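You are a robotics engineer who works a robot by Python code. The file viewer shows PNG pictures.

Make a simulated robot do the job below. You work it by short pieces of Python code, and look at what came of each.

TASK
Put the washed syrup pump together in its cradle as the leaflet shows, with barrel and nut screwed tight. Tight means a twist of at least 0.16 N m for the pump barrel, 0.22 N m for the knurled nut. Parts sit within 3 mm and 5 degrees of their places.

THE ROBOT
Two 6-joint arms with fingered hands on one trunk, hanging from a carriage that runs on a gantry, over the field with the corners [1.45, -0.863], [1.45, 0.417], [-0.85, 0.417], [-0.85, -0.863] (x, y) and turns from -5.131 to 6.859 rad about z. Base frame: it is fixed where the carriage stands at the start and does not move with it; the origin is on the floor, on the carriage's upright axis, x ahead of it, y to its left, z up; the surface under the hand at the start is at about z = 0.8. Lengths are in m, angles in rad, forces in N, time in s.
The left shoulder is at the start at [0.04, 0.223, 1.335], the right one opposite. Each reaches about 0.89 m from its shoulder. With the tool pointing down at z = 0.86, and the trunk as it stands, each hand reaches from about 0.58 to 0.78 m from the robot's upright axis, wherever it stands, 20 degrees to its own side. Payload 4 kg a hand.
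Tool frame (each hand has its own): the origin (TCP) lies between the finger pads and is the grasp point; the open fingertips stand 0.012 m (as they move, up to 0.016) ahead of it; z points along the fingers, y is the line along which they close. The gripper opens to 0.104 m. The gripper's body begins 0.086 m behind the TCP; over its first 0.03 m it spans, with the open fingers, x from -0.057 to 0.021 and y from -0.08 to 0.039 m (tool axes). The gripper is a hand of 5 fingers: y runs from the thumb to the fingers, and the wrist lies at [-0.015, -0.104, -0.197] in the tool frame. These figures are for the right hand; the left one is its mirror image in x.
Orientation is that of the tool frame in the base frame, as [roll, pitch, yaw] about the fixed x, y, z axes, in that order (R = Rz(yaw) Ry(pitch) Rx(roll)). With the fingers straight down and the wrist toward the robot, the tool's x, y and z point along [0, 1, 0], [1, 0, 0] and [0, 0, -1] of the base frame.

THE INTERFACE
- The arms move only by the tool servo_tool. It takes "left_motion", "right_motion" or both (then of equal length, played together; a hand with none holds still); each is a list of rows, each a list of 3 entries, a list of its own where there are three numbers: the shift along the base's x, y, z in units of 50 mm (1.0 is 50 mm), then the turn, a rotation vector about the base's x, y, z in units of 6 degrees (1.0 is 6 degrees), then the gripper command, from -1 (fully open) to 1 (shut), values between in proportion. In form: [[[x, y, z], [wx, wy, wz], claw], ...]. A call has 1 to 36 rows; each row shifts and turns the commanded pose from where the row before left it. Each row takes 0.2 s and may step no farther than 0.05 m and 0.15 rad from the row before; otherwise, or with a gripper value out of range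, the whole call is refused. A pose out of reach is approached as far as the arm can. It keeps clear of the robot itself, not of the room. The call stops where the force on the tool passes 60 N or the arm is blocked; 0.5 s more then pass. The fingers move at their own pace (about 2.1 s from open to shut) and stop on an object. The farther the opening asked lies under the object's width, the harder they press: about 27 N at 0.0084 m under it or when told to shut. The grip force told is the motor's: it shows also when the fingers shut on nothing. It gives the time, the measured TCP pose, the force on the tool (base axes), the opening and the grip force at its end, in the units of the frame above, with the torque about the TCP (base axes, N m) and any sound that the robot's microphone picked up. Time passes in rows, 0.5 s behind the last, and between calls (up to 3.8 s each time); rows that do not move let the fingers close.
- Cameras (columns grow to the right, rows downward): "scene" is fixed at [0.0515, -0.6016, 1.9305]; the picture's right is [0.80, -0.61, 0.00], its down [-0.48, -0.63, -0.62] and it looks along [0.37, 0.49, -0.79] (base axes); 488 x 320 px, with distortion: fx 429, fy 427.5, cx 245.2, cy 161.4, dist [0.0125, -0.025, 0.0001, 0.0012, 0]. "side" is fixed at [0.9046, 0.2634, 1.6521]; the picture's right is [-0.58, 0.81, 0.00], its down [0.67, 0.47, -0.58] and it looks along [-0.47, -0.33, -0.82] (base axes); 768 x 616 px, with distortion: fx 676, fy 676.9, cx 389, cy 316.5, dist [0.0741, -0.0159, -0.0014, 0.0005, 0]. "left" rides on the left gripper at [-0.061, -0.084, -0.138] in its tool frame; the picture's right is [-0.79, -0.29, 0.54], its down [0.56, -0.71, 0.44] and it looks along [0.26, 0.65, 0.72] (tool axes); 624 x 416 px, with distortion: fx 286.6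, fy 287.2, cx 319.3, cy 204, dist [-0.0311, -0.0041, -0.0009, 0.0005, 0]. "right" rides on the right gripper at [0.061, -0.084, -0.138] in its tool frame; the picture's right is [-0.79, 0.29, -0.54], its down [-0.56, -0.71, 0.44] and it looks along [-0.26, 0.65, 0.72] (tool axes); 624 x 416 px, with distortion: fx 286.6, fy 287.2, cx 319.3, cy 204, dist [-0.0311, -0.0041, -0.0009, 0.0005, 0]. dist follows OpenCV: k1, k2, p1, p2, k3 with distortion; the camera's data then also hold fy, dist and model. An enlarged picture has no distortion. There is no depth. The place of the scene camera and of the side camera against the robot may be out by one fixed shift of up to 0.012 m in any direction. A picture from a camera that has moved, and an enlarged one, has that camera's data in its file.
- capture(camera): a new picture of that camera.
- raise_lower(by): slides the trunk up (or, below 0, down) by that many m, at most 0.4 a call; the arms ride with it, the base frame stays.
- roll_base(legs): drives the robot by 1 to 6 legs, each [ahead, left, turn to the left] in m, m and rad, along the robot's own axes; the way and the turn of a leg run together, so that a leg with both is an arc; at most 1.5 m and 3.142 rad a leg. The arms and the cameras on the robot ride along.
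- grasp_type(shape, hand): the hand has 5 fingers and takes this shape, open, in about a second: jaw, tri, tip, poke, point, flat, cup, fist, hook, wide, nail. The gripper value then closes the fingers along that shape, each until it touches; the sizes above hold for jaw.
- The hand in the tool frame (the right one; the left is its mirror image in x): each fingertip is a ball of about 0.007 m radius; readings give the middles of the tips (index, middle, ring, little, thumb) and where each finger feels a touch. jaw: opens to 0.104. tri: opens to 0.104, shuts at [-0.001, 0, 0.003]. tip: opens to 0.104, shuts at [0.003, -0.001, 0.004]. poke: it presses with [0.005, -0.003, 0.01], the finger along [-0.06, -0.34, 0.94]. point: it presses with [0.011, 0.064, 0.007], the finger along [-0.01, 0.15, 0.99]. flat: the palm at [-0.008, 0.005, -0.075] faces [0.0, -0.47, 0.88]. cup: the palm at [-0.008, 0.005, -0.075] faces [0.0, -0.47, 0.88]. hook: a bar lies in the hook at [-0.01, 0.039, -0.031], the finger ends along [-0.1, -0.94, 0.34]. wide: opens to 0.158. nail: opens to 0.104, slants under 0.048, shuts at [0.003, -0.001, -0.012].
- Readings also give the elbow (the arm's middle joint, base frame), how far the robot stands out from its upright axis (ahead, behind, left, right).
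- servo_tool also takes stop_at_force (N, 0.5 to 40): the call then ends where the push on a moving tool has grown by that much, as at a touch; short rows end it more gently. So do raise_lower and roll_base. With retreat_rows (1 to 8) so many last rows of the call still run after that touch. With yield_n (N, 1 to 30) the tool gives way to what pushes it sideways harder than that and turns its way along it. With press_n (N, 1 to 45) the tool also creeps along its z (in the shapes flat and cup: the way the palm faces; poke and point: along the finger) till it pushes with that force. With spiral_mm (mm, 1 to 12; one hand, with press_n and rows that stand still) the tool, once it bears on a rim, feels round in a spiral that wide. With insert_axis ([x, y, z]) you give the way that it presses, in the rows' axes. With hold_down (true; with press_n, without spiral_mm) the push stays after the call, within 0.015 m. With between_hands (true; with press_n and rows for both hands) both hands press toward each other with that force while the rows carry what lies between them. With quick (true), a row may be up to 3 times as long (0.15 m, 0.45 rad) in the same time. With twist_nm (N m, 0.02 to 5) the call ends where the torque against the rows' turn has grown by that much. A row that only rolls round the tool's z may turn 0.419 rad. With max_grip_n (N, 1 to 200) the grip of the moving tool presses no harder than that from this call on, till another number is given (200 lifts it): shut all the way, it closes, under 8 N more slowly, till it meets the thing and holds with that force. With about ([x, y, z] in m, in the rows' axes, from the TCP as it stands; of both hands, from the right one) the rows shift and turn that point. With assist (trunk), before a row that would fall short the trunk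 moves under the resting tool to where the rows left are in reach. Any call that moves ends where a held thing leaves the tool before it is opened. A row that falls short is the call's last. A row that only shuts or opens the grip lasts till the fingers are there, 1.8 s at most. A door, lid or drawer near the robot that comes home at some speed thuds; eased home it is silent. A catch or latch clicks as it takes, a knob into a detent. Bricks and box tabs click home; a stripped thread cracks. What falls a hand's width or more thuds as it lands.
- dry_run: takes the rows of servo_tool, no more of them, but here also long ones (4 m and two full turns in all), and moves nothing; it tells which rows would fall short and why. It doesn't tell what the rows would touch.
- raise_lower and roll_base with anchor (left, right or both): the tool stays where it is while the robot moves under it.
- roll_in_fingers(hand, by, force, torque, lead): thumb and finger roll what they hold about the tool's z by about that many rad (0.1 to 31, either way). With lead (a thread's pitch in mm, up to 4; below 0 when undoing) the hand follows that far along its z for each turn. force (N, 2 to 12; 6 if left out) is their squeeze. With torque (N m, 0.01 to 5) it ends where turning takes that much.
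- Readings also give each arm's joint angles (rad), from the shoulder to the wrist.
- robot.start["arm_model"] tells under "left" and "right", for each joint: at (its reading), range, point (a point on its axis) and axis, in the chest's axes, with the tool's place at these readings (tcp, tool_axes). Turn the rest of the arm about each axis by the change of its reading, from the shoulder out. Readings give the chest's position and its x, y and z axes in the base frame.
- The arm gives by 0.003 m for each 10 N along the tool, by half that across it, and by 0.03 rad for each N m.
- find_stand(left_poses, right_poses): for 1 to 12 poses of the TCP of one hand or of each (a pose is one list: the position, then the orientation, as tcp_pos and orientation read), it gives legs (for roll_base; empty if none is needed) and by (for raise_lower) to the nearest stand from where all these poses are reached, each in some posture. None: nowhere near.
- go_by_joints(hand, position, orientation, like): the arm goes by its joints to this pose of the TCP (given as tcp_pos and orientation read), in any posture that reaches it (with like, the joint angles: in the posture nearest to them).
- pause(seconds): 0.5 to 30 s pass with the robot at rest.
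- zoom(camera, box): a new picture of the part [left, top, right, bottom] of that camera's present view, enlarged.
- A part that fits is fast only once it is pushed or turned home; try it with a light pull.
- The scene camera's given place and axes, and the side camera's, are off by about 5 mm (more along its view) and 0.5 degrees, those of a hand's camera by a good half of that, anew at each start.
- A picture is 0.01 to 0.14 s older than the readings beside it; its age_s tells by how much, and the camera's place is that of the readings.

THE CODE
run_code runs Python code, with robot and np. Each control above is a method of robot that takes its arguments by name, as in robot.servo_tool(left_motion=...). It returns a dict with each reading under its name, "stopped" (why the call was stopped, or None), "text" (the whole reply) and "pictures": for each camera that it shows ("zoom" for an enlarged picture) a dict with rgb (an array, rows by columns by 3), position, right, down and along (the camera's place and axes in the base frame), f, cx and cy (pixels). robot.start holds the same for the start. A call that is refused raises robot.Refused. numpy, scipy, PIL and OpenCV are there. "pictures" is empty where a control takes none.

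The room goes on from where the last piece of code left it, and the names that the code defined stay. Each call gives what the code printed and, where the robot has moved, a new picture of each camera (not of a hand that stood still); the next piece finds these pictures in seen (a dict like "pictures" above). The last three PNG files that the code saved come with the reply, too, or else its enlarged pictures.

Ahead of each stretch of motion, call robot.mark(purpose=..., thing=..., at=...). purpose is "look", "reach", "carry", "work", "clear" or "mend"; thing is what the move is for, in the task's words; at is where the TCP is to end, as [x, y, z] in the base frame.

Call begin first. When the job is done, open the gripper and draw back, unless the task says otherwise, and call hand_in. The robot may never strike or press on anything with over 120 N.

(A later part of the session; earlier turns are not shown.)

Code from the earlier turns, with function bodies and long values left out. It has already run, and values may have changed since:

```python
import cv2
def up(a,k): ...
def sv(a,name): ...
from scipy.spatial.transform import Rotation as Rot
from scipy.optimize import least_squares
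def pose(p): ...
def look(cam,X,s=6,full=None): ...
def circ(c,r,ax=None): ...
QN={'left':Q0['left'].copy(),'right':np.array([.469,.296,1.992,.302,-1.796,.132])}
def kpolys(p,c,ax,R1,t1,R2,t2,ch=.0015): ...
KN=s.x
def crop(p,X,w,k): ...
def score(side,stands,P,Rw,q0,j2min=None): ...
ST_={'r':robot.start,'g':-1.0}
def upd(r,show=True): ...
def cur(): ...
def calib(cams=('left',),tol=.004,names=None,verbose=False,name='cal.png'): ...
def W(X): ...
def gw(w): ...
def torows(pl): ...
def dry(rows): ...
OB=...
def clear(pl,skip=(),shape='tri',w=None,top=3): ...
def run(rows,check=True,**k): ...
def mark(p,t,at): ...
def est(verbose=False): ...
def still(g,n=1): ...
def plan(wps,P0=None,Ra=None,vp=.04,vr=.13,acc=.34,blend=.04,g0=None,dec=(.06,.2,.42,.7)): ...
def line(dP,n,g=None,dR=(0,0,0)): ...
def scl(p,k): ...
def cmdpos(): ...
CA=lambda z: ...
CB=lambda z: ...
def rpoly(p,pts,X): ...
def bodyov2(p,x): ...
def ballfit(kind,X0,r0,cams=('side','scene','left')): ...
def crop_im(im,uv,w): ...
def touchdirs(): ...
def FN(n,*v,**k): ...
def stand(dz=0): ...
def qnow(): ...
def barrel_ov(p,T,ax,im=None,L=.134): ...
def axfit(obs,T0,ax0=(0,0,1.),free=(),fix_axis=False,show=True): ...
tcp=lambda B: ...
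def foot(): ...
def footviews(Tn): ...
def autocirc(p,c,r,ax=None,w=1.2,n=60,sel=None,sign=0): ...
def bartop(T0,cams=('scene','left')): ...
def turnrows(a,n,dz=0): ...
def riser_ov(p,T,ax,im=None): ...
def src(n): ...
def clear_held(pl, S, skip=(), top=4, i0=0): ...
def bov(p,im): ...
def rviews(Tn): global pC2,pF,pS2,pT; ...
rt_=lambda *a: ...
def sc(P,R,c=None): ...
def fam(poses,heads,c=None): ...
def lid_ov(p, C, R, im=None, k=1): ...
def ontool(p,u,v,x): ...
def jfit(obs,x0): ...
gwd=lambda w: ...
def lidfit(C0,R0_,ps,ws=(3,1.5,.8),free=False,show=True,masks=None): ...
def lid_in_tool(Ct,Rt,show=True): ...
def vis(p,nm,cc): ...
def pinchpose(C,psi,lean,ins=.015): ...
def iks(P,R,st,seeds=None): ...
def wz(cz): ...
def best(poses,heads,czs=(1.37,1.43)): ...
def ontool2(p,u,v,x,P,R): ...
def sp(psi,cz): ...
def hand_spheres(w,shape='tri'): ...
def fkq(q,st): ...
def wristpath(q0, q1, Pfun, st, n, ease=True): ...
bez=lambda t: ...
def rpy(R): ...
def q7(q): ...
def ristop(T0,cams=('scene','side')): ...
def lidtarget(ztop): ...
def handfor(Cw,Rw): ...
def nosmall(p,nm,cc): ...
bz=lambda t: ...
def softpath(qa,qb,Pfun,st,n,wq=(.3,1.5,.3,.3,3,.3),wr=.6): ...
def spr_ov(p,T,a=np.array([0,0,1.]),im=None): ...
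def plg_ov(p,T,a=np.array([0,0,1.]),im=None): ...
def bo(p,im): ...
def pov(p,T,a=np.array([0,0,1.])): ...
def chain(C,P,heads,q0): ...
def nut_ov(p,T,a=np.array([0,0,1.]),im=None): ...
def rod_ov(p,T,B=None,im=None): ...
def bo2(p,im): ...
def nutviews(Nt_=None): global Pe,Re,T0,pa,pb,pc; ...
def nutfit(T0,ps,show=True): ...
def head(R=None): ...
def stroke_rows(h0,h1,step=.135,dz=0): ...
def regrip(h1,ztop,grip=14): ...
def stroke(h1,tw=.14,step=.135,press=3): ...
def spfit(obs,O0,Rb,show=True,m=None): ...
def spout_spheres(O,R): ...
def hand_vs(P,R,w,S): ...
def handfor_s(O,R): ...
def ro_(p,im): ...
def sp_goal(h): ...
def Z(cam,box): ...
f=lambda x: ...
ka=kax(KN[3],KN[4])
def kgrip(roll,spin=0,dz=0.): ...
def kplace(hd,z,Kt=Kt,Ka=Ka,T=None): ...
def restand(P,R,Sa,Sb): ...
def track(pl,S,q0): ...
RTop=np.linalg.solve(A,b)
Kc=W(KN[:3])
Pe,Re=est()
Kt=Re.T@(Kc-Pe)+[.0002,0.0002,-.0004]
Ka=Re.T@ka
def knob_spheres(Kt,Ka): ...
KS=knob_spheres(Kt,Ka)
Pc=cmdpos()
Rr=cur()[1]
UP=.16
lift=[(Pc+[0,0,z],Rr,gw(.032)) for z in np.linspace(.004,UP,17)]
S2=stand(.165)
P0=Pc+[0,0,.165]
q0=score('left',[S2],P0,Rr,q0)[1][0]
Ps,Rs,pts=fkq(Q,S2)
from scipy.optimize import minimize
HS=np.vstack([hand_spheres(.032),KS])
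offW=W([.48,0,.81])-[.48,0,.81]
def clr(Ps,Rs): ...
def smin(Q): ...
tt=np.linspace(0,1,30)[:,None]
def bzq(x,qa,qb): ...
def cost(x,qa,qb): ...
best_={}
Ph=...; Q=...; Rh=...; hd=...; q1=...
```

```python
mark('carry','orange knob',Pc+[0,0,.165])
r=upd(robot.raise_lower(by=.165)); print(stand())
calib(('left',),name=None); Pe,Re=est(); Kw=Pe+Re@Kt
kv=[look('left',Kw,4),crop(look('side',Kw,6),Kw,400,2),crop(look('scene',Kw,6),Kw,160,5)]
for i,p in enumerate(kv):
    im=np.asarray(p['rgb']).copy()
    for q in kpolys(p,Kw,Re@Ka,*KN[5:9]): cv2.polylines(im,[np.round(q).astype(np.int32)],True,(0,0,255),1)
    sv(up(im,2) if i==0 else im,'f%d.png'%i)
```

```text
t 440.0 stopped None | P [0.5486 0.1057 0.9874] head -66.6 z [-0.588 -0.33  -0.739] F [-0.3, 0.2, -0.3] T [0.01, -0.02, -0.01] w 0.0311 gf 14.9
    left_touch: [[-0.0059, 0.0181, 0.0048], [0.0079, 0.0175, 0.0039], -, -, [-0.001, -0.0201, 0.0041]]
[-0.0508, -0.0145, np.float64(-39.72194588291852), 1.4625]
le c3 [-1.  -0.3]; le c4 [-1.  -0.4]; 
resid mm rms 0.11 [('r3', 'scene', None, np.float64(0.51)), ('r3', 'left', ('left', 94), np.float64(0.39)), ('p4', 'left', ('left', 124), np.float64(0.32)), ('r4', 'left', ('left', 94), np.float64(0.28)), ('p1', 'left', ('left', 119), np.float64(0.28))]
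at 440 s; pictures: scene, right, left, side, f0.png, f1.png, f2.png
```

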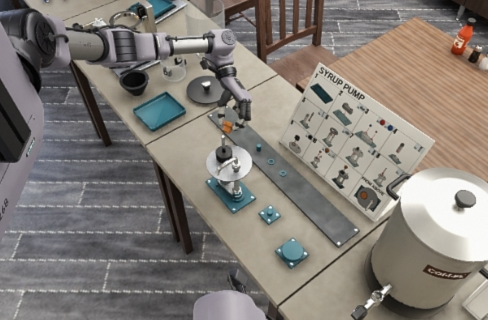

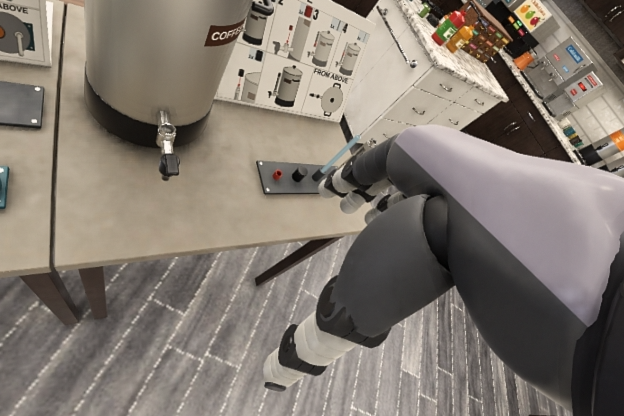

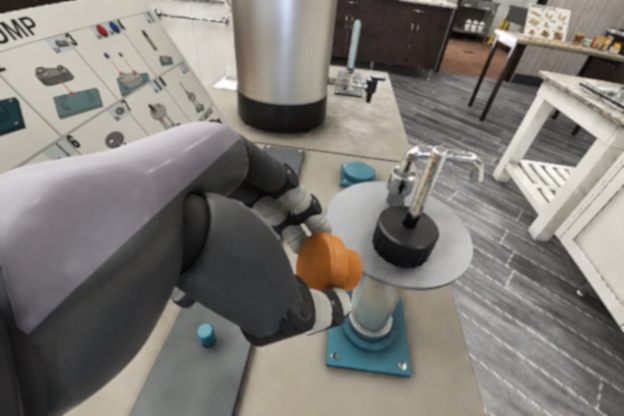

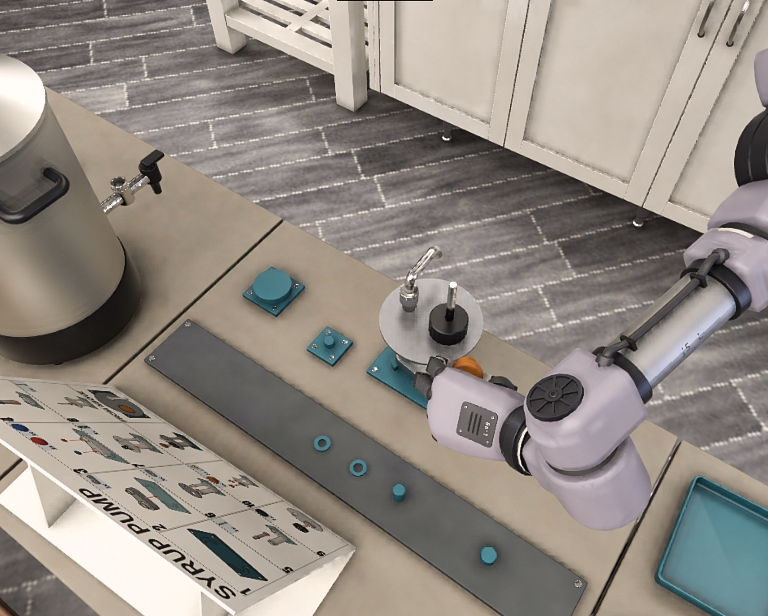

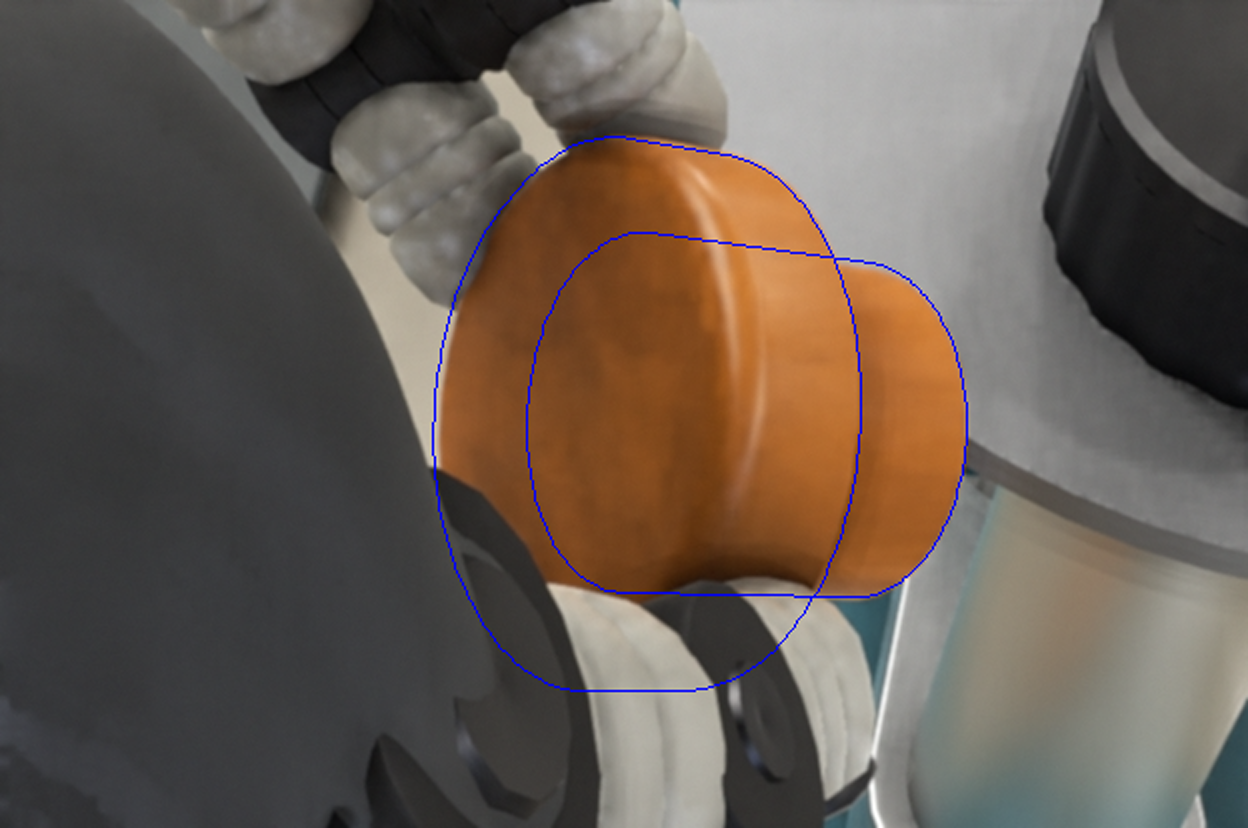

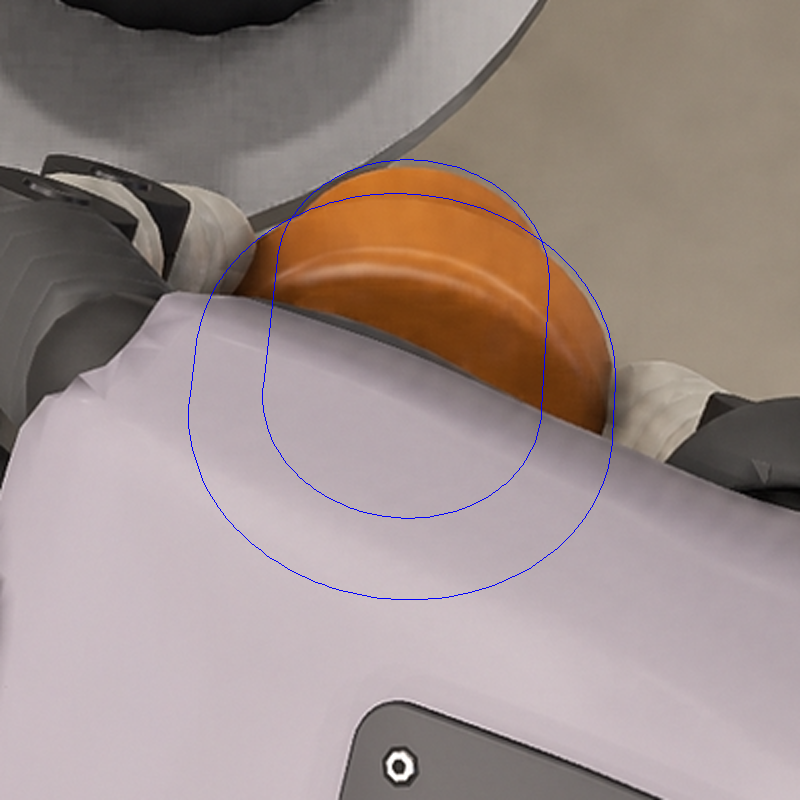

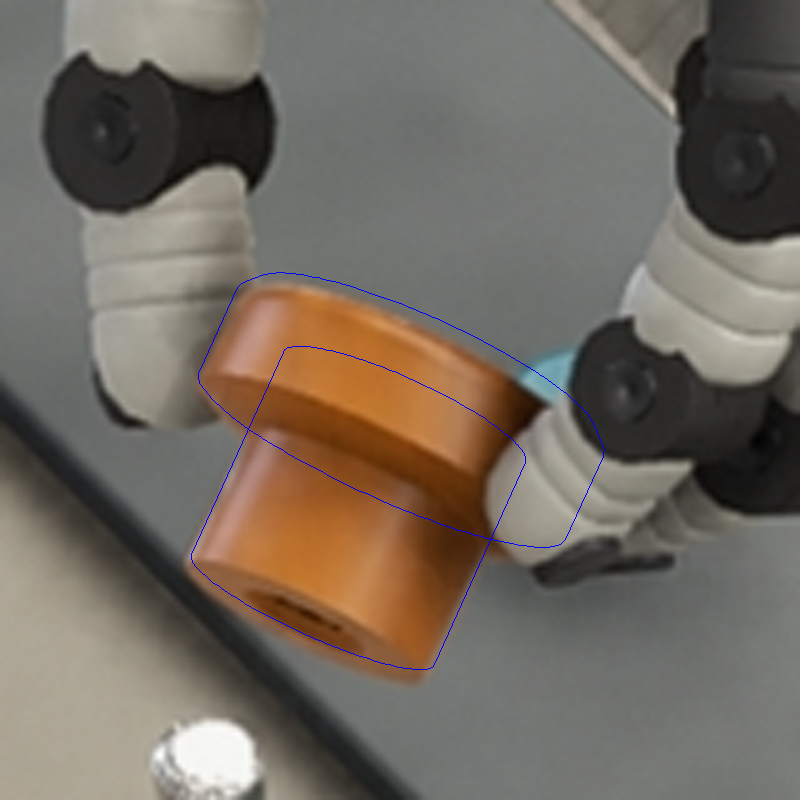

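```python
KD=[.0198,.0107,.0131,.017]
def korange(p):
    im=cv2.GaussianBlur(np.asarray(p['rgb']).astype(np.float32),(0,0),.8); return (im[...,0]-im[...,2])/(im.sum(2)+30)
def kcont(p,th=.17):
    m=(korange(p)>th).astype(np.uint8); cs,_=cv2.findContours(m,cv2.RETR_EXTERNAL,cv2.CHAIN_APPROX_NONE); return max(cs,key=cv2.contourArea)[:,0,:].astype(float)
def kdist(p,C,c,a):
    P=kpolys(p,c,a,*KD,ch=.002); s=((c-pose(p)[0])@pose(p)[1][:,2])/p['f']*1000
    return np.array([(max(cv2.pointPolygonTest(q,(float(u),float(v)),True) for q in P)-.5)*s for u,v in C])
def kfit(ps,c0,a0,show=True):
    c,a=np.array(c0),np.array(a0); Cs=[kcont(p) for p in ps]; Cs=[C[::max(1,len(C)//200)] for C in Cs]
    for w in (2.,1.,.6):
        sel=[C[np.abs(kdist(p,C,c,a))<w] for p,C in zip(ps,Cs)]
        e1=np.cross(a,[.3,.5,.1]); e1/=np.linalg.norm(e1); e2=np.cross(a,e1)
        un=lambda x:(c+x[:3]*1e-3,(a+.02*x[3]*e1+.02*x[4]*e2)/np.linalg.norm(a+.02*x[3]*e1+.02*x[4]*e2))
        s=least_squares(lambda x:np.concatenate([kdist(p,C,*un(x-1)) for p,C in zip(ps,sel)]),np.ones(5),diff_step=.02,loss='cauchy',f_scale=.2); c,a=un(s.x-1)
    if show: print('knob',c,'axis',a,[(p['cam'][:2],len(C),kdist(p,C,c,a).mean().round(2),kdist(p,C,c,a).std().round(2)) for p,C in zip(ps,sel)])
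    return c,a
def kov(p,c,a):
    im=np.asarray(p['rgb']).copy()
    for q in kpolys(p,c,a,*KD,ch=.002): cv2.polylines(im,[np.round(q).astype(np.int32)],True,(0,0,255),1)
    return im
c_,a_=kfit(kv,Kw,Re@Ka); print(Re.T@(c_-Pe),Re.T@a_,'was',Kt,Ka)
for i,p in enumerate(kv): sv(kov(p,c_,a_),'f%d.png'%i)
```

```text
knob [0.5467 0.1058 0.9846] axis [0.8064 0.3828 0.4508] [('le', 181, np.float64(-0.06), np.float64(0.22)), ('si', 121, np.float64(0.18), np.float64(0.27)), ('sc', 145, np.float64(-0.04), np.float64(0.22))]
[ 0.0026 -0.0007  0.0024] [ 0.3591  0.0112 -0.9332] was [ 0.0023 -0.0012  0.0014] [ 0.3728 -0.0031 -0.9279]
at 440 s; pictures: f0.png, f1.png, f2.png
```

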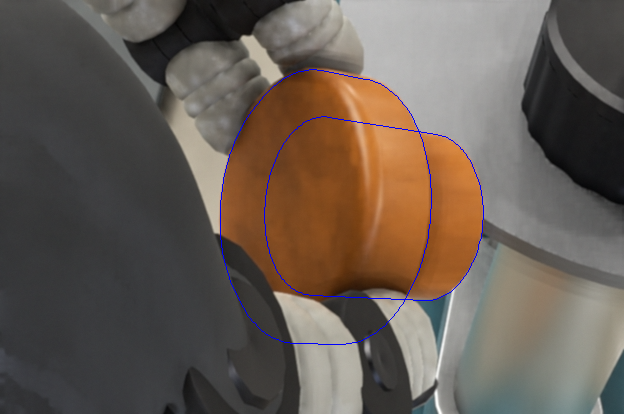

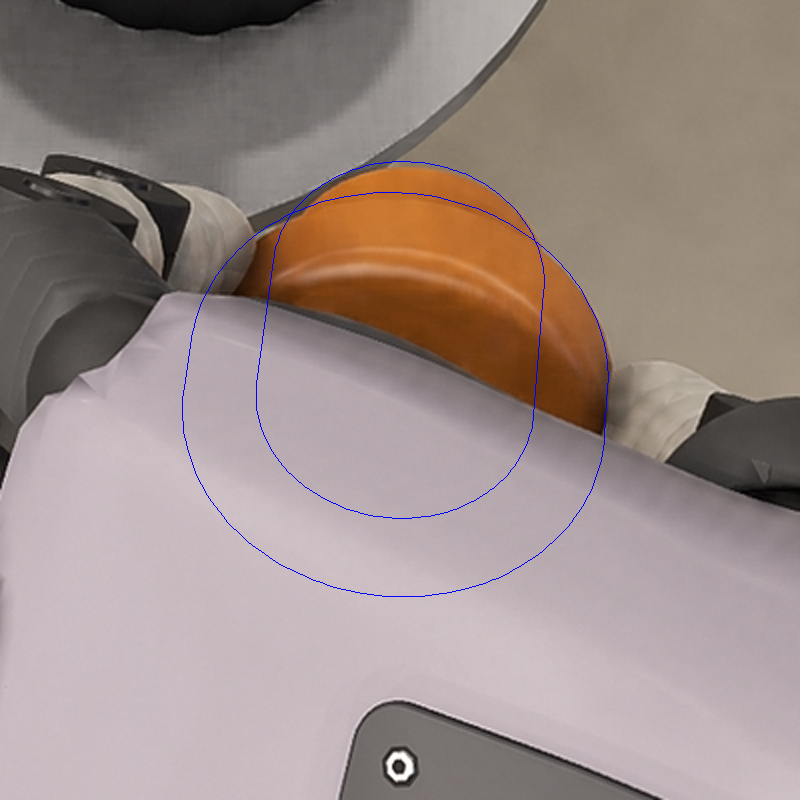

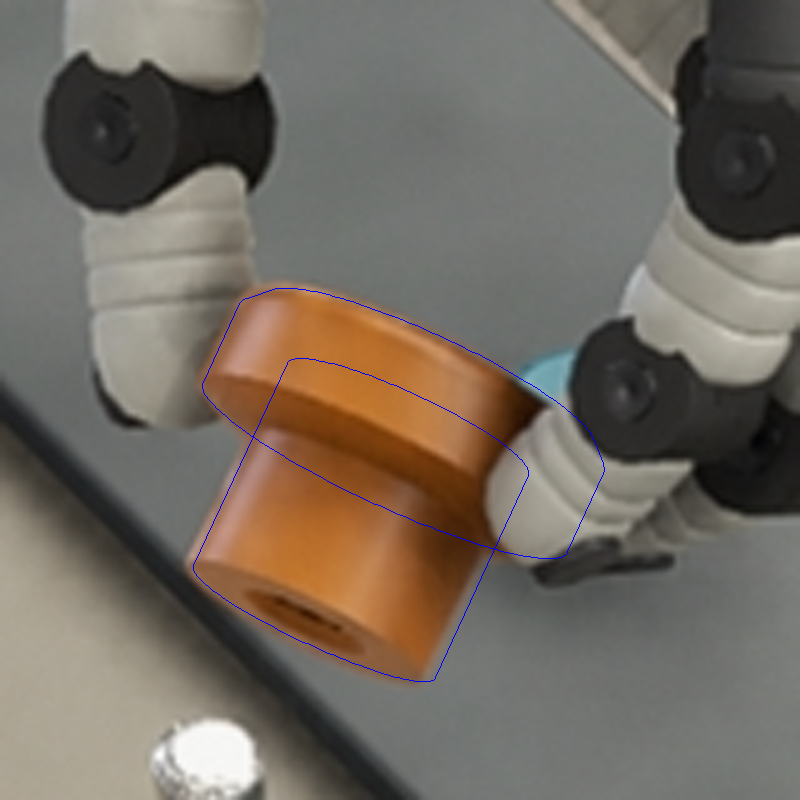

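```python
Kt=Re.T@(c_-Pe); Ka=Re.T@a_*.7+Ka*.3; Ka/=np.linalg.norm(Ka); KS=knob_spheres(Kt,Ka); HS=np.vstack([hand_spheres(.032),KS])
S2=stand(); Pc=cmdpos(); Rr=cur()[1]; q0=score('left',[S2],Pc,Rr,qnow())[1][0]
Ph,Rh=kplace(-30,RTop[2]+.0224+.008,Kt,Ka); q1=score('left',[S2],Ph,Rh,QN['left'])[1][0]
def cost(x,qa,qb):
    Q=bzq(x,qa,qb); P,R,_=fkq(Q,S2); c=clr(P,R); want=np.minimum(.025,.0085+.1*(1-tt[:,0]))
    dP=np.linalg.norm(np.diff(P,axis=0),axis=1); dRr=np.linalg.norm(Rot.from_matrix(R[1:]@R[:-1].transpose(0,2,1)).as_rotvec(),axis=1)
    s,_=smin(Q)
    return 30*np.sum((dP/.2)**2+(dRr/1.2)**2)+3*np.sum(np.diff(Q,axis=0)**2)+3e4*np.sum(np.maximum(want-c,0)**2)+300*np.sum(np.maximum(.12-s,0)**2)+30*np.sum(np.maximum(Q[:,2]-2.3,0)**2)
x0=np.r_[q0*.67+q1*.33+[.25,0,.1,0,0,0],q0*.33+q1*.67+[.3,0,.2,0,0,0]]
s=minimize(cost,x0,args=(q0,q1),method='L-BFGS-B',options=dict(maxiter=80)); Q=bzq(s.x,q0,q1); Pq,Rq,_=fkq(Q,S2)
pl=plan([(Pq[i],Rq[i]) for i in range(2,28,2)]+[(Ph,Rh)],Pc,Rr,vp=.016,vr=.10,blend=.01)
rows=torows(pl); print(len(rows),dry(rows)[:200]); print(track(pl,S2,q0)[0].round(2)); print(clear(pl,skip=('knob',),w=.032),clear_held(pl,KS,skip=('knob',)))
mark('carry','orange knob',Ph)
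r=run(rows+still(1,1))
calib(('left',),name=None); Pe,Re=est(); Kw=Pe+Re@Kt; X=Kw-[0,0,.018]
kv=[scl(look('left',X,3),2),crop(look('side',X,6),X,400,2),crop(look('scene',X,6),X,200,4)]
c_,a_=kfit(kv,Kw,Re@Ka); Bk=c_-a_*.02235; print('pred',Kw,Re@Ka,'neck end',Bk,(Bk-RTop)*1000,np.degrees(a_[:2]))
for i,p in enumerate(kv): sv(rod_ov(p,RTop,im=kov(p,c_,a_)),'f%d.png'%i)
```

```text
19 every row is in reach
[0.54 0.57 0.61 0.67 0.7  0.72 0.72 0.71 0.64 0.56 0.48 0.42 0.36 0.32 0.28 0.26 0.26 0.26 0.26 0.26]
[('rod', np.float64(26.0), 19), ('lidP', np.float64(46.0), 0), ('nutP', np.float64(51.3), 5)] [('rod', np.float64(9.4), 18), ('lidP', np.float64(34.5), 1), ('nutP', np.float64(39.4), 5), ('pump', np.float64(47.7), 5)]
t 444.1 stopped None | P [0.479  0.0407 1.0706] head -30.0 z [ 0.195  0.315 -0.929] F [0.7, -0.1, -0.4] T [0.01, -0.01, -0.01] w 0.0313 gf 14.1
    left_touch: [[-0.0058, 0.017, 0.0055], [0.0087, 0.0168, 0.0038], -, -, [0.0002, -0.0195, 0.0045]]
    left joints allow a turn about the tool's z of: [1.745, -1.92]
le c2 [-1.3  0.4]; le c3 [-1.5  0.3]; le p1 [-1.   0.3]; le p2 [-1.1  0.6]; le p3 [-1.1  0.4]; le p4 [-1.1  0.3]; le r1 [-0.9  0.2]; le r3 [-1.4  0.4]; le r4 [-1.7  0.1]; 
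resid mm rms 0.11 [('r3', 'left', ('left', 94), np.float64(0.44)), ('r3', 'scene', None, np.float64(0.43)), ('r4', 'left', ('left', 94), np.float64(0.31)), ('p4', 'left', ('left', 124), np.float64(0.31)), ('p1', 'left', ('left', 119), np.float64(0.26))]
knob [0.4788 0.043  1.0687] axis [ 0.013  -0.0016  0.9999] [('le', 104, np.float64(0.04), np.float64(0.24)), ('si', 138, np.float64(-0.0), np.float64(0.13)), ('sc', 99, np.float64(-0.12), np.float64(0.28))]
pred [0.4787 0.0434 1.0685] [-0.0041 -0.0034  1.    ] neck end [0.4785 0.043  1.0463] [-1.6172 -0.0677  7.631 ] [ 0.7426 -0.0921]
at 444 s; pictures: scene, left, side, f0.png, f1.png, f2.png
```

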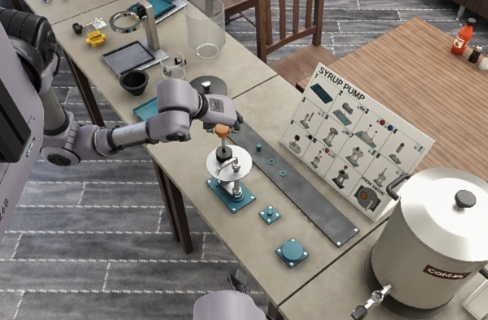

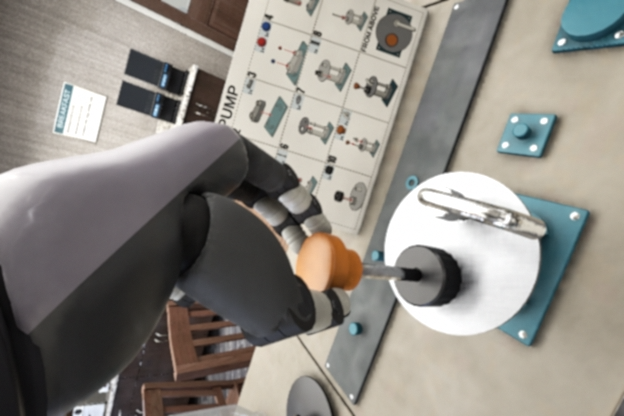

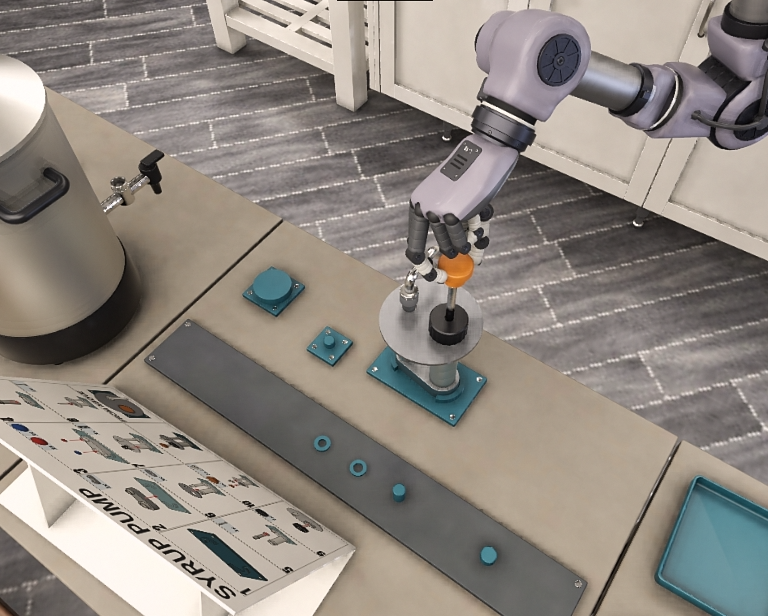

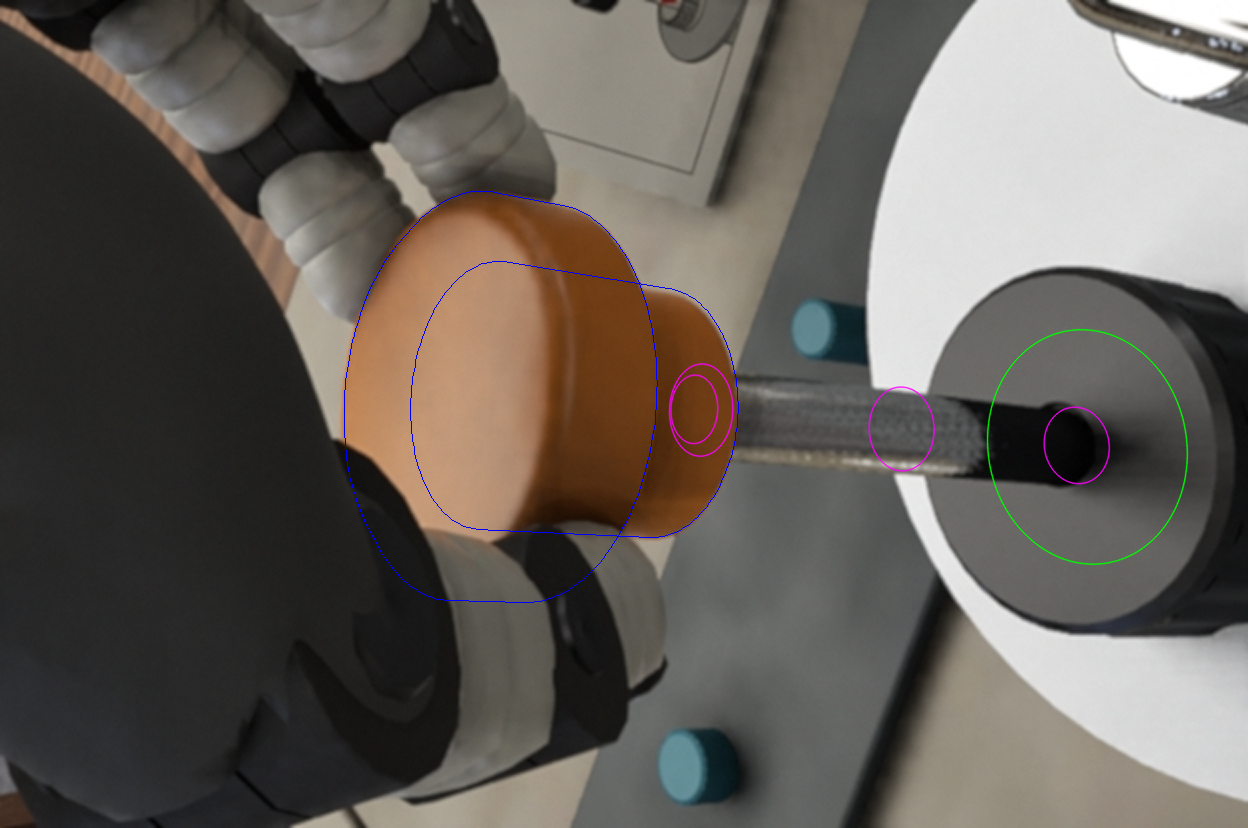

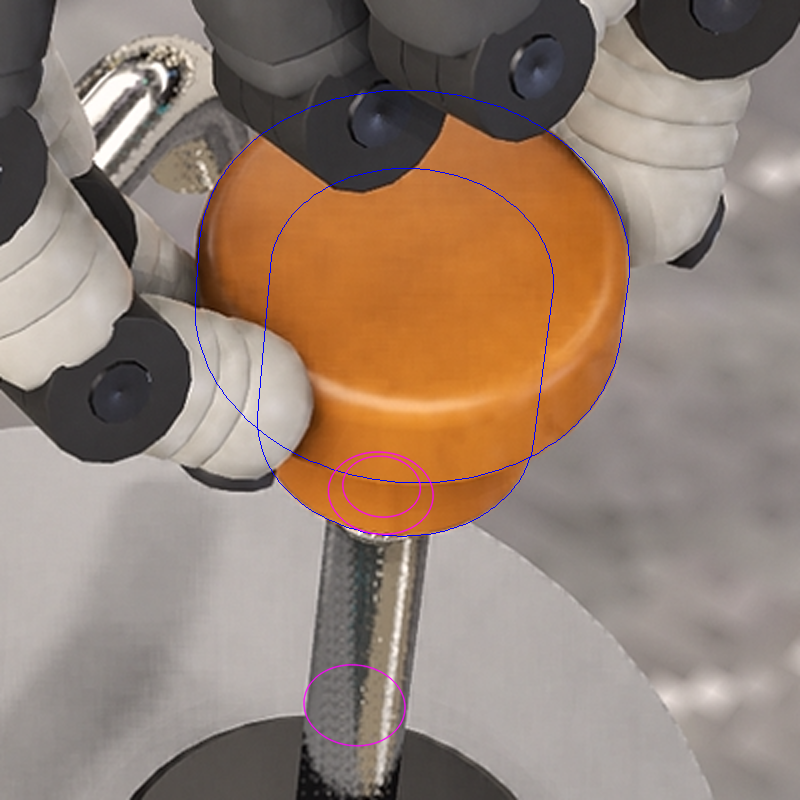

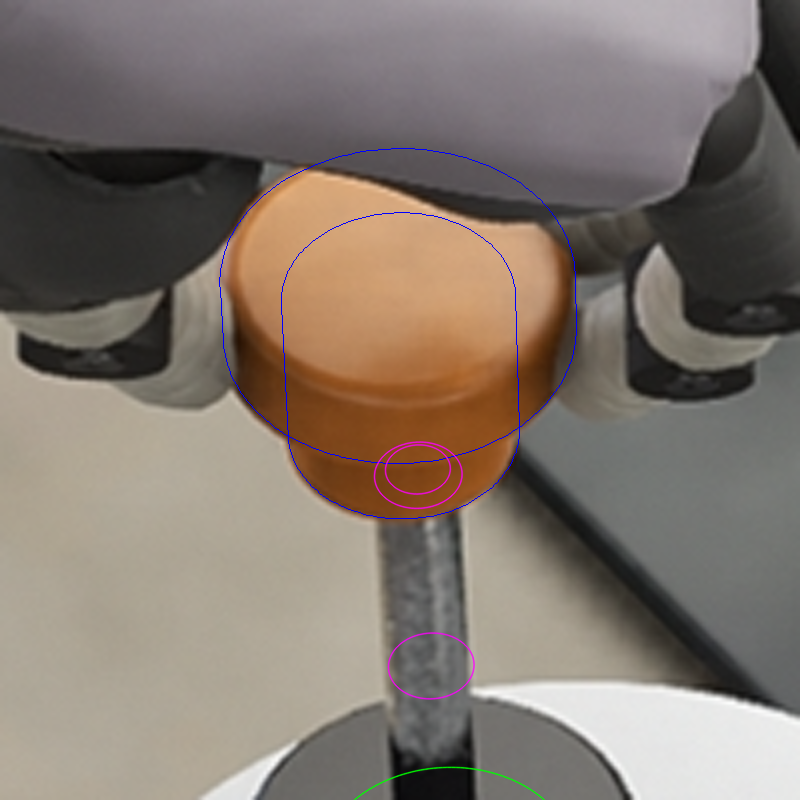

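```python
Pc=cmdpos(); z0=Pc[2]
mark('work','orange knob',Pc+[.0015,.0002,-.024])
rows=line([.0015,.0002,-.004],2,dR=np.radians([0,-.7,0]))+line([0,0,-.020],13)
r=run(rows,stop_at_force=7)
Pe,Re=est(); Kw=Pe+Re@Kt; X=Kw-[0,0,.018]
kv=[scl(look('left',X,3),2),crop(look('side',X,6),X,400,2),crop(look('scene',X,6),X,200,4)]
c_,a_=kfit(kv,Kw,Re@Ka); Bk=c_-a_*.02235; print('pred',Kw,Re@Ka,'neck end',Bk,(Bk-RTop)*1000,np.degrees(a_[:2]))
for i,p in enumerate(kv): sv(kov(p,c_,a_),'f%d.png'%i)
```

```text
t 447.4 stopped None | P [0.4794 0.0409 1.0486] head -30.1 z [ 0.205  0.315 -0.927] F [0.9, -0.3, 3.9] T [-0.03, -0.05, 0.0] w 0.0312 gf 13.8
    left_touch: [[-0.0057, 0.0176, 0.0044], [0.0093, 0.0168, 0.0035], -, -, [0.0003, -0.0194, 0.0043]]
    left joints allow a turn about the tool's z of: [1.745, -1.92]
    heard: snap
knob [0.4806 0.0443 1.0458] axis [ 0.0035 -0.0104  0.9999] [('le', 34, np.float64(0.11), np.float64(0.42)), ('si', 131, np.float64(0.0), np.float64(0.13)), ('sc', 108, np.float64(0.06), np.float64(0.23))]
pred [0.4803 0.0436 1.0461] [-0.0193 -0.0047  0.9998] neck end [0.4805 0.0446 1.0235] [  0.3846   1.4473 -15.2181] [ 0.1983 -0.5945]
at 447 s; pictures: scene, left, side, f0.png, f1.png, f2.png
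```

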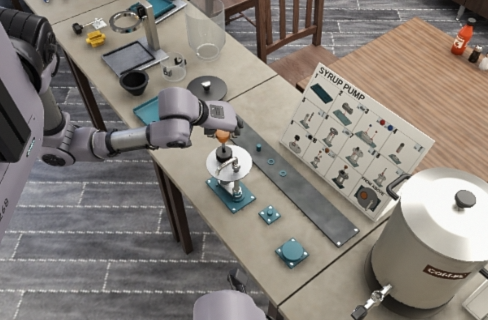

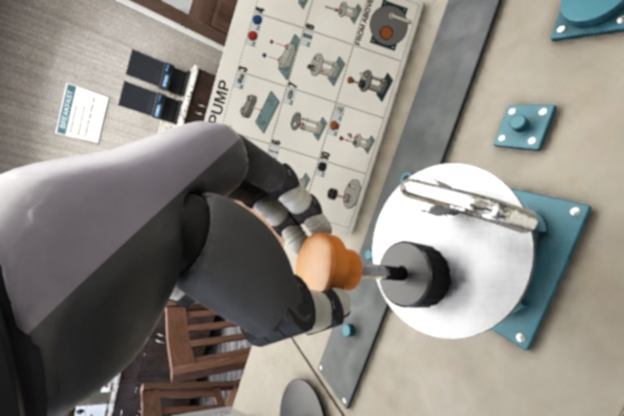

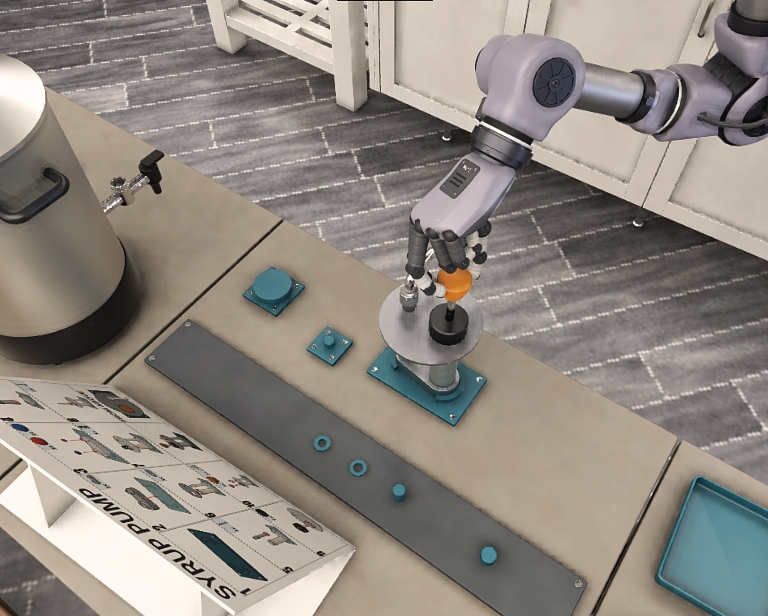

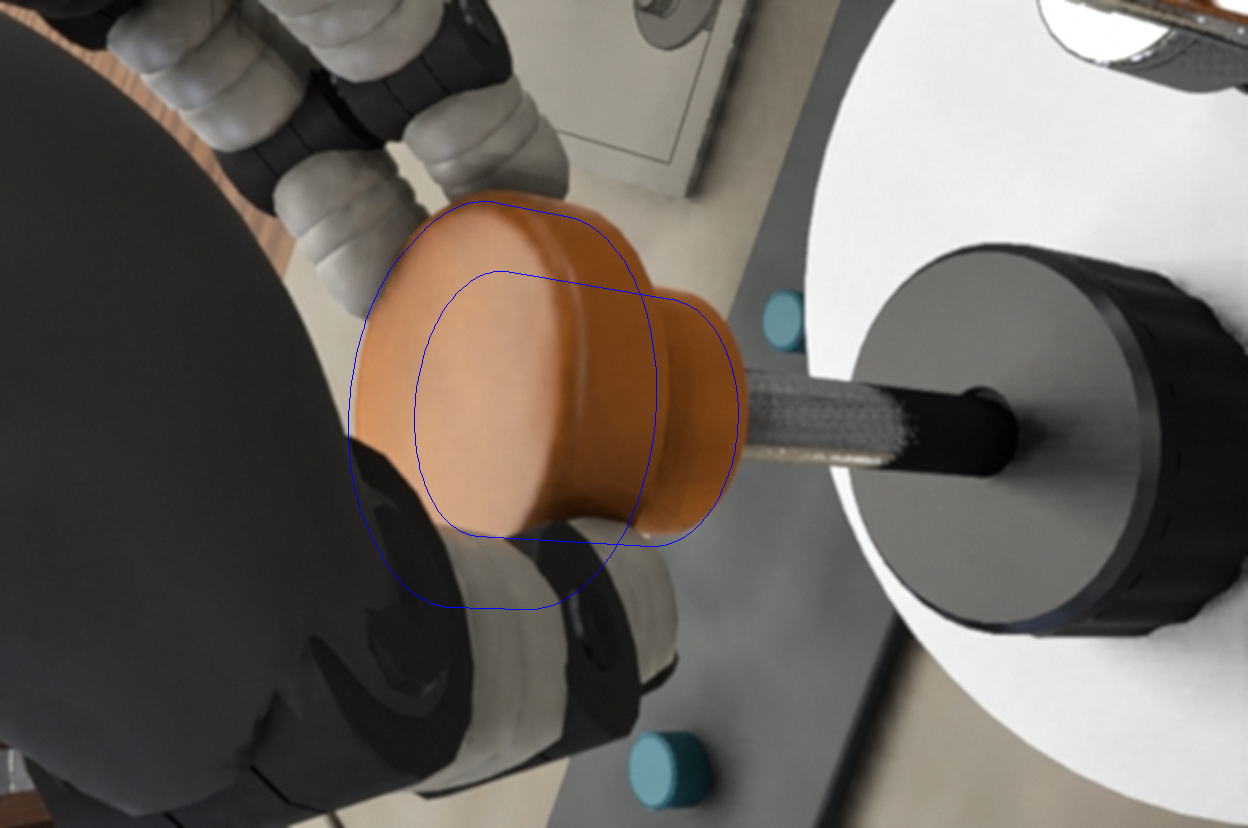

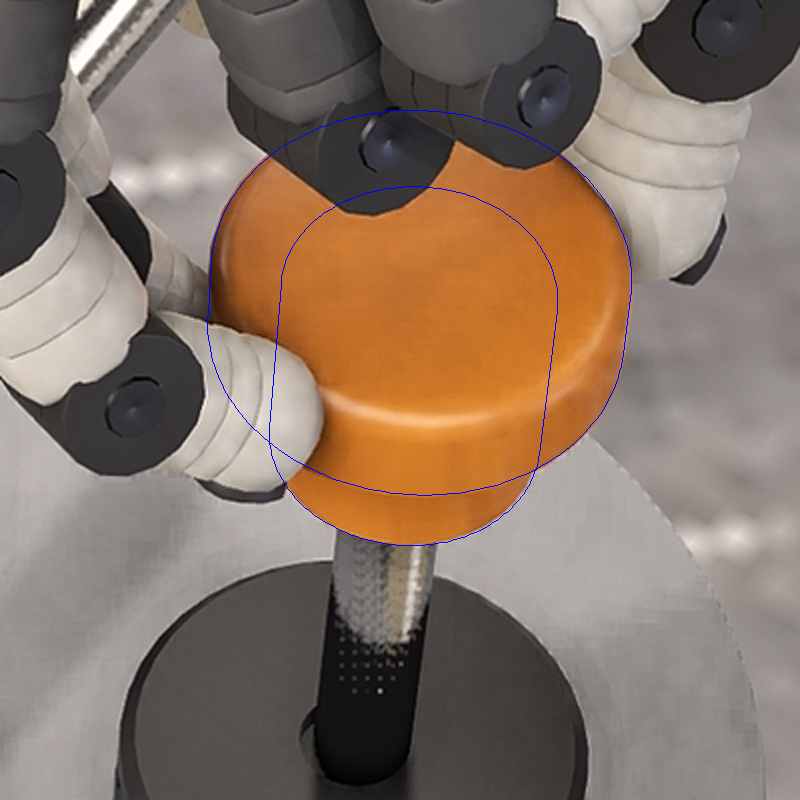

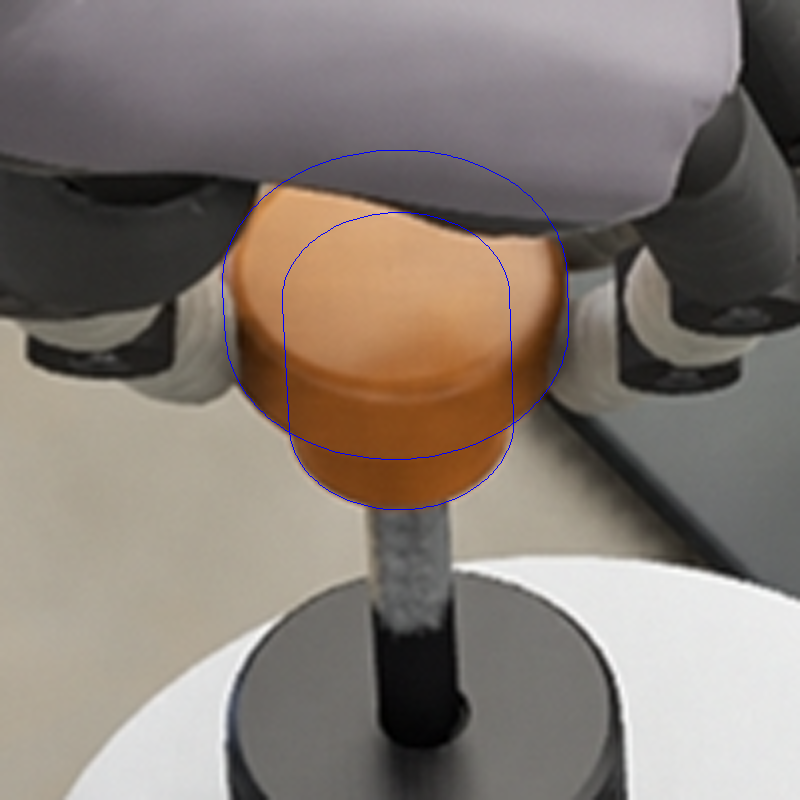

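```python
Pc=cmdpos(); mark('work','orange knob',Pc+[0,0,.0027])
r=run(line([0,-.0003,.0027],3)+still(1,2))
Kw=c_+[0,0,.001]; X=Kw-[0,0,.018]
kv=[crop(look('side',X,6),X,400,2),crop(look('scene',X,6),X,200,4)]
c2,a2=kfit(kv,Kw,a_); print((c2-c_)*1000)
```

```text
t 448.4 stopped None | P [0.4802 0.0407 1.0487] head -30.2 z [ 0.206  0.316 -0.926] F [-0.7, -0.5, 0.3] T [-0.06, -0.04, -0.01] w 0.0311 gf 14.2
    left_mean force: [-0.02, -0.58, 0.82]
    left_touch: [[-0.0058, 0.0172, 0.0049], [0.0093, 0.0163, 0.0051], -, -, [0.0001, -0.0203, 0.0035]]
    left joints allow a turn about the tool's z of: [1.745, -1.92]
knob [0.4812 0.0436 1.0465] axis [ 0.0009 -0.0076  1.    ] [('si', 133, np.float64(0.02), np.float64(0.15)), ('sc', 106, np.float64(0.01), np.float64(0.22))]
[ 0.6778 -0.691   0.7042]
at 448 s; pictures: scene, side, 2097_zoom.png, 2099_zoom.png
```

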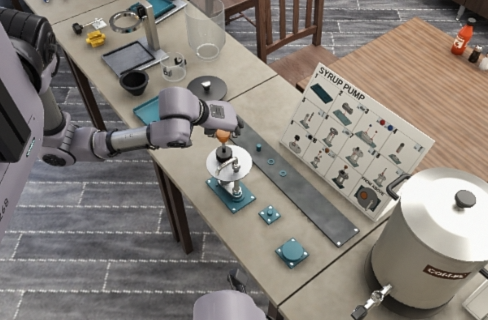

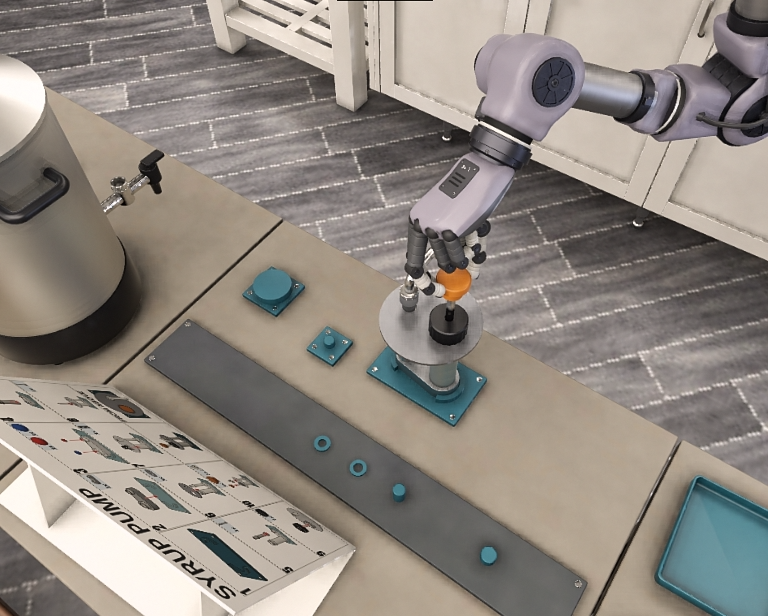

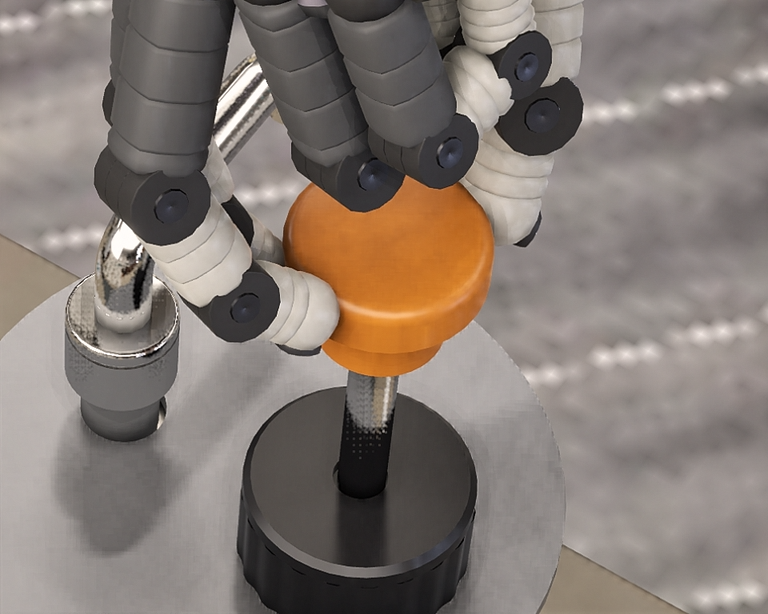

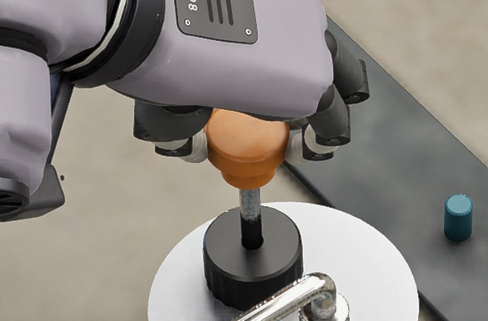

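```python
Pc=cmdpos(); mark('work','orange knob',Pc+[0,0,.0022])
r=run(line([-.0003,-.0002,.0022],2)+still(1,2))
kv=[crop(look('side',X,6),X,400,2),crop(look('scene',X,6),X,200,4)]
c3,a3=kfit(kv,c2,a2); print((c3-c2)*1000)
```

```text
t 449.3 stopped None | P [0.48   0.0402 1.0514] head -30.1 z [ 0.204  0.315 -0.927] F [0.7, 0.0, 0.1] T [0.01, 0.0, -0.01] w 0.0311 gf 14.0
    left_mean force: [0.3, 0.31, -0.88]
    left_touch: [[-0.006, 0.0166, 0.0049], [0.0084, 0.0168, 0.0036], -, -, [-0.0003, -0.0198, 0.004]]
    left joints allow a turn about the tool's z of: [1.745, -1.92]
knob [0.4809 0.0437 1.0484] axis [ 0.0009 -0.0083  1.    ] [('si', 133, np.float64(0.01), np.float64(0.15)), ('sc', 109, np.float64(0.03), np.float64(0.23))]
[-0.3213  0.0885  1.8708]
at 449 s; pictures: scene, side, 2108_zoom.png, 2110_zoom.png
```

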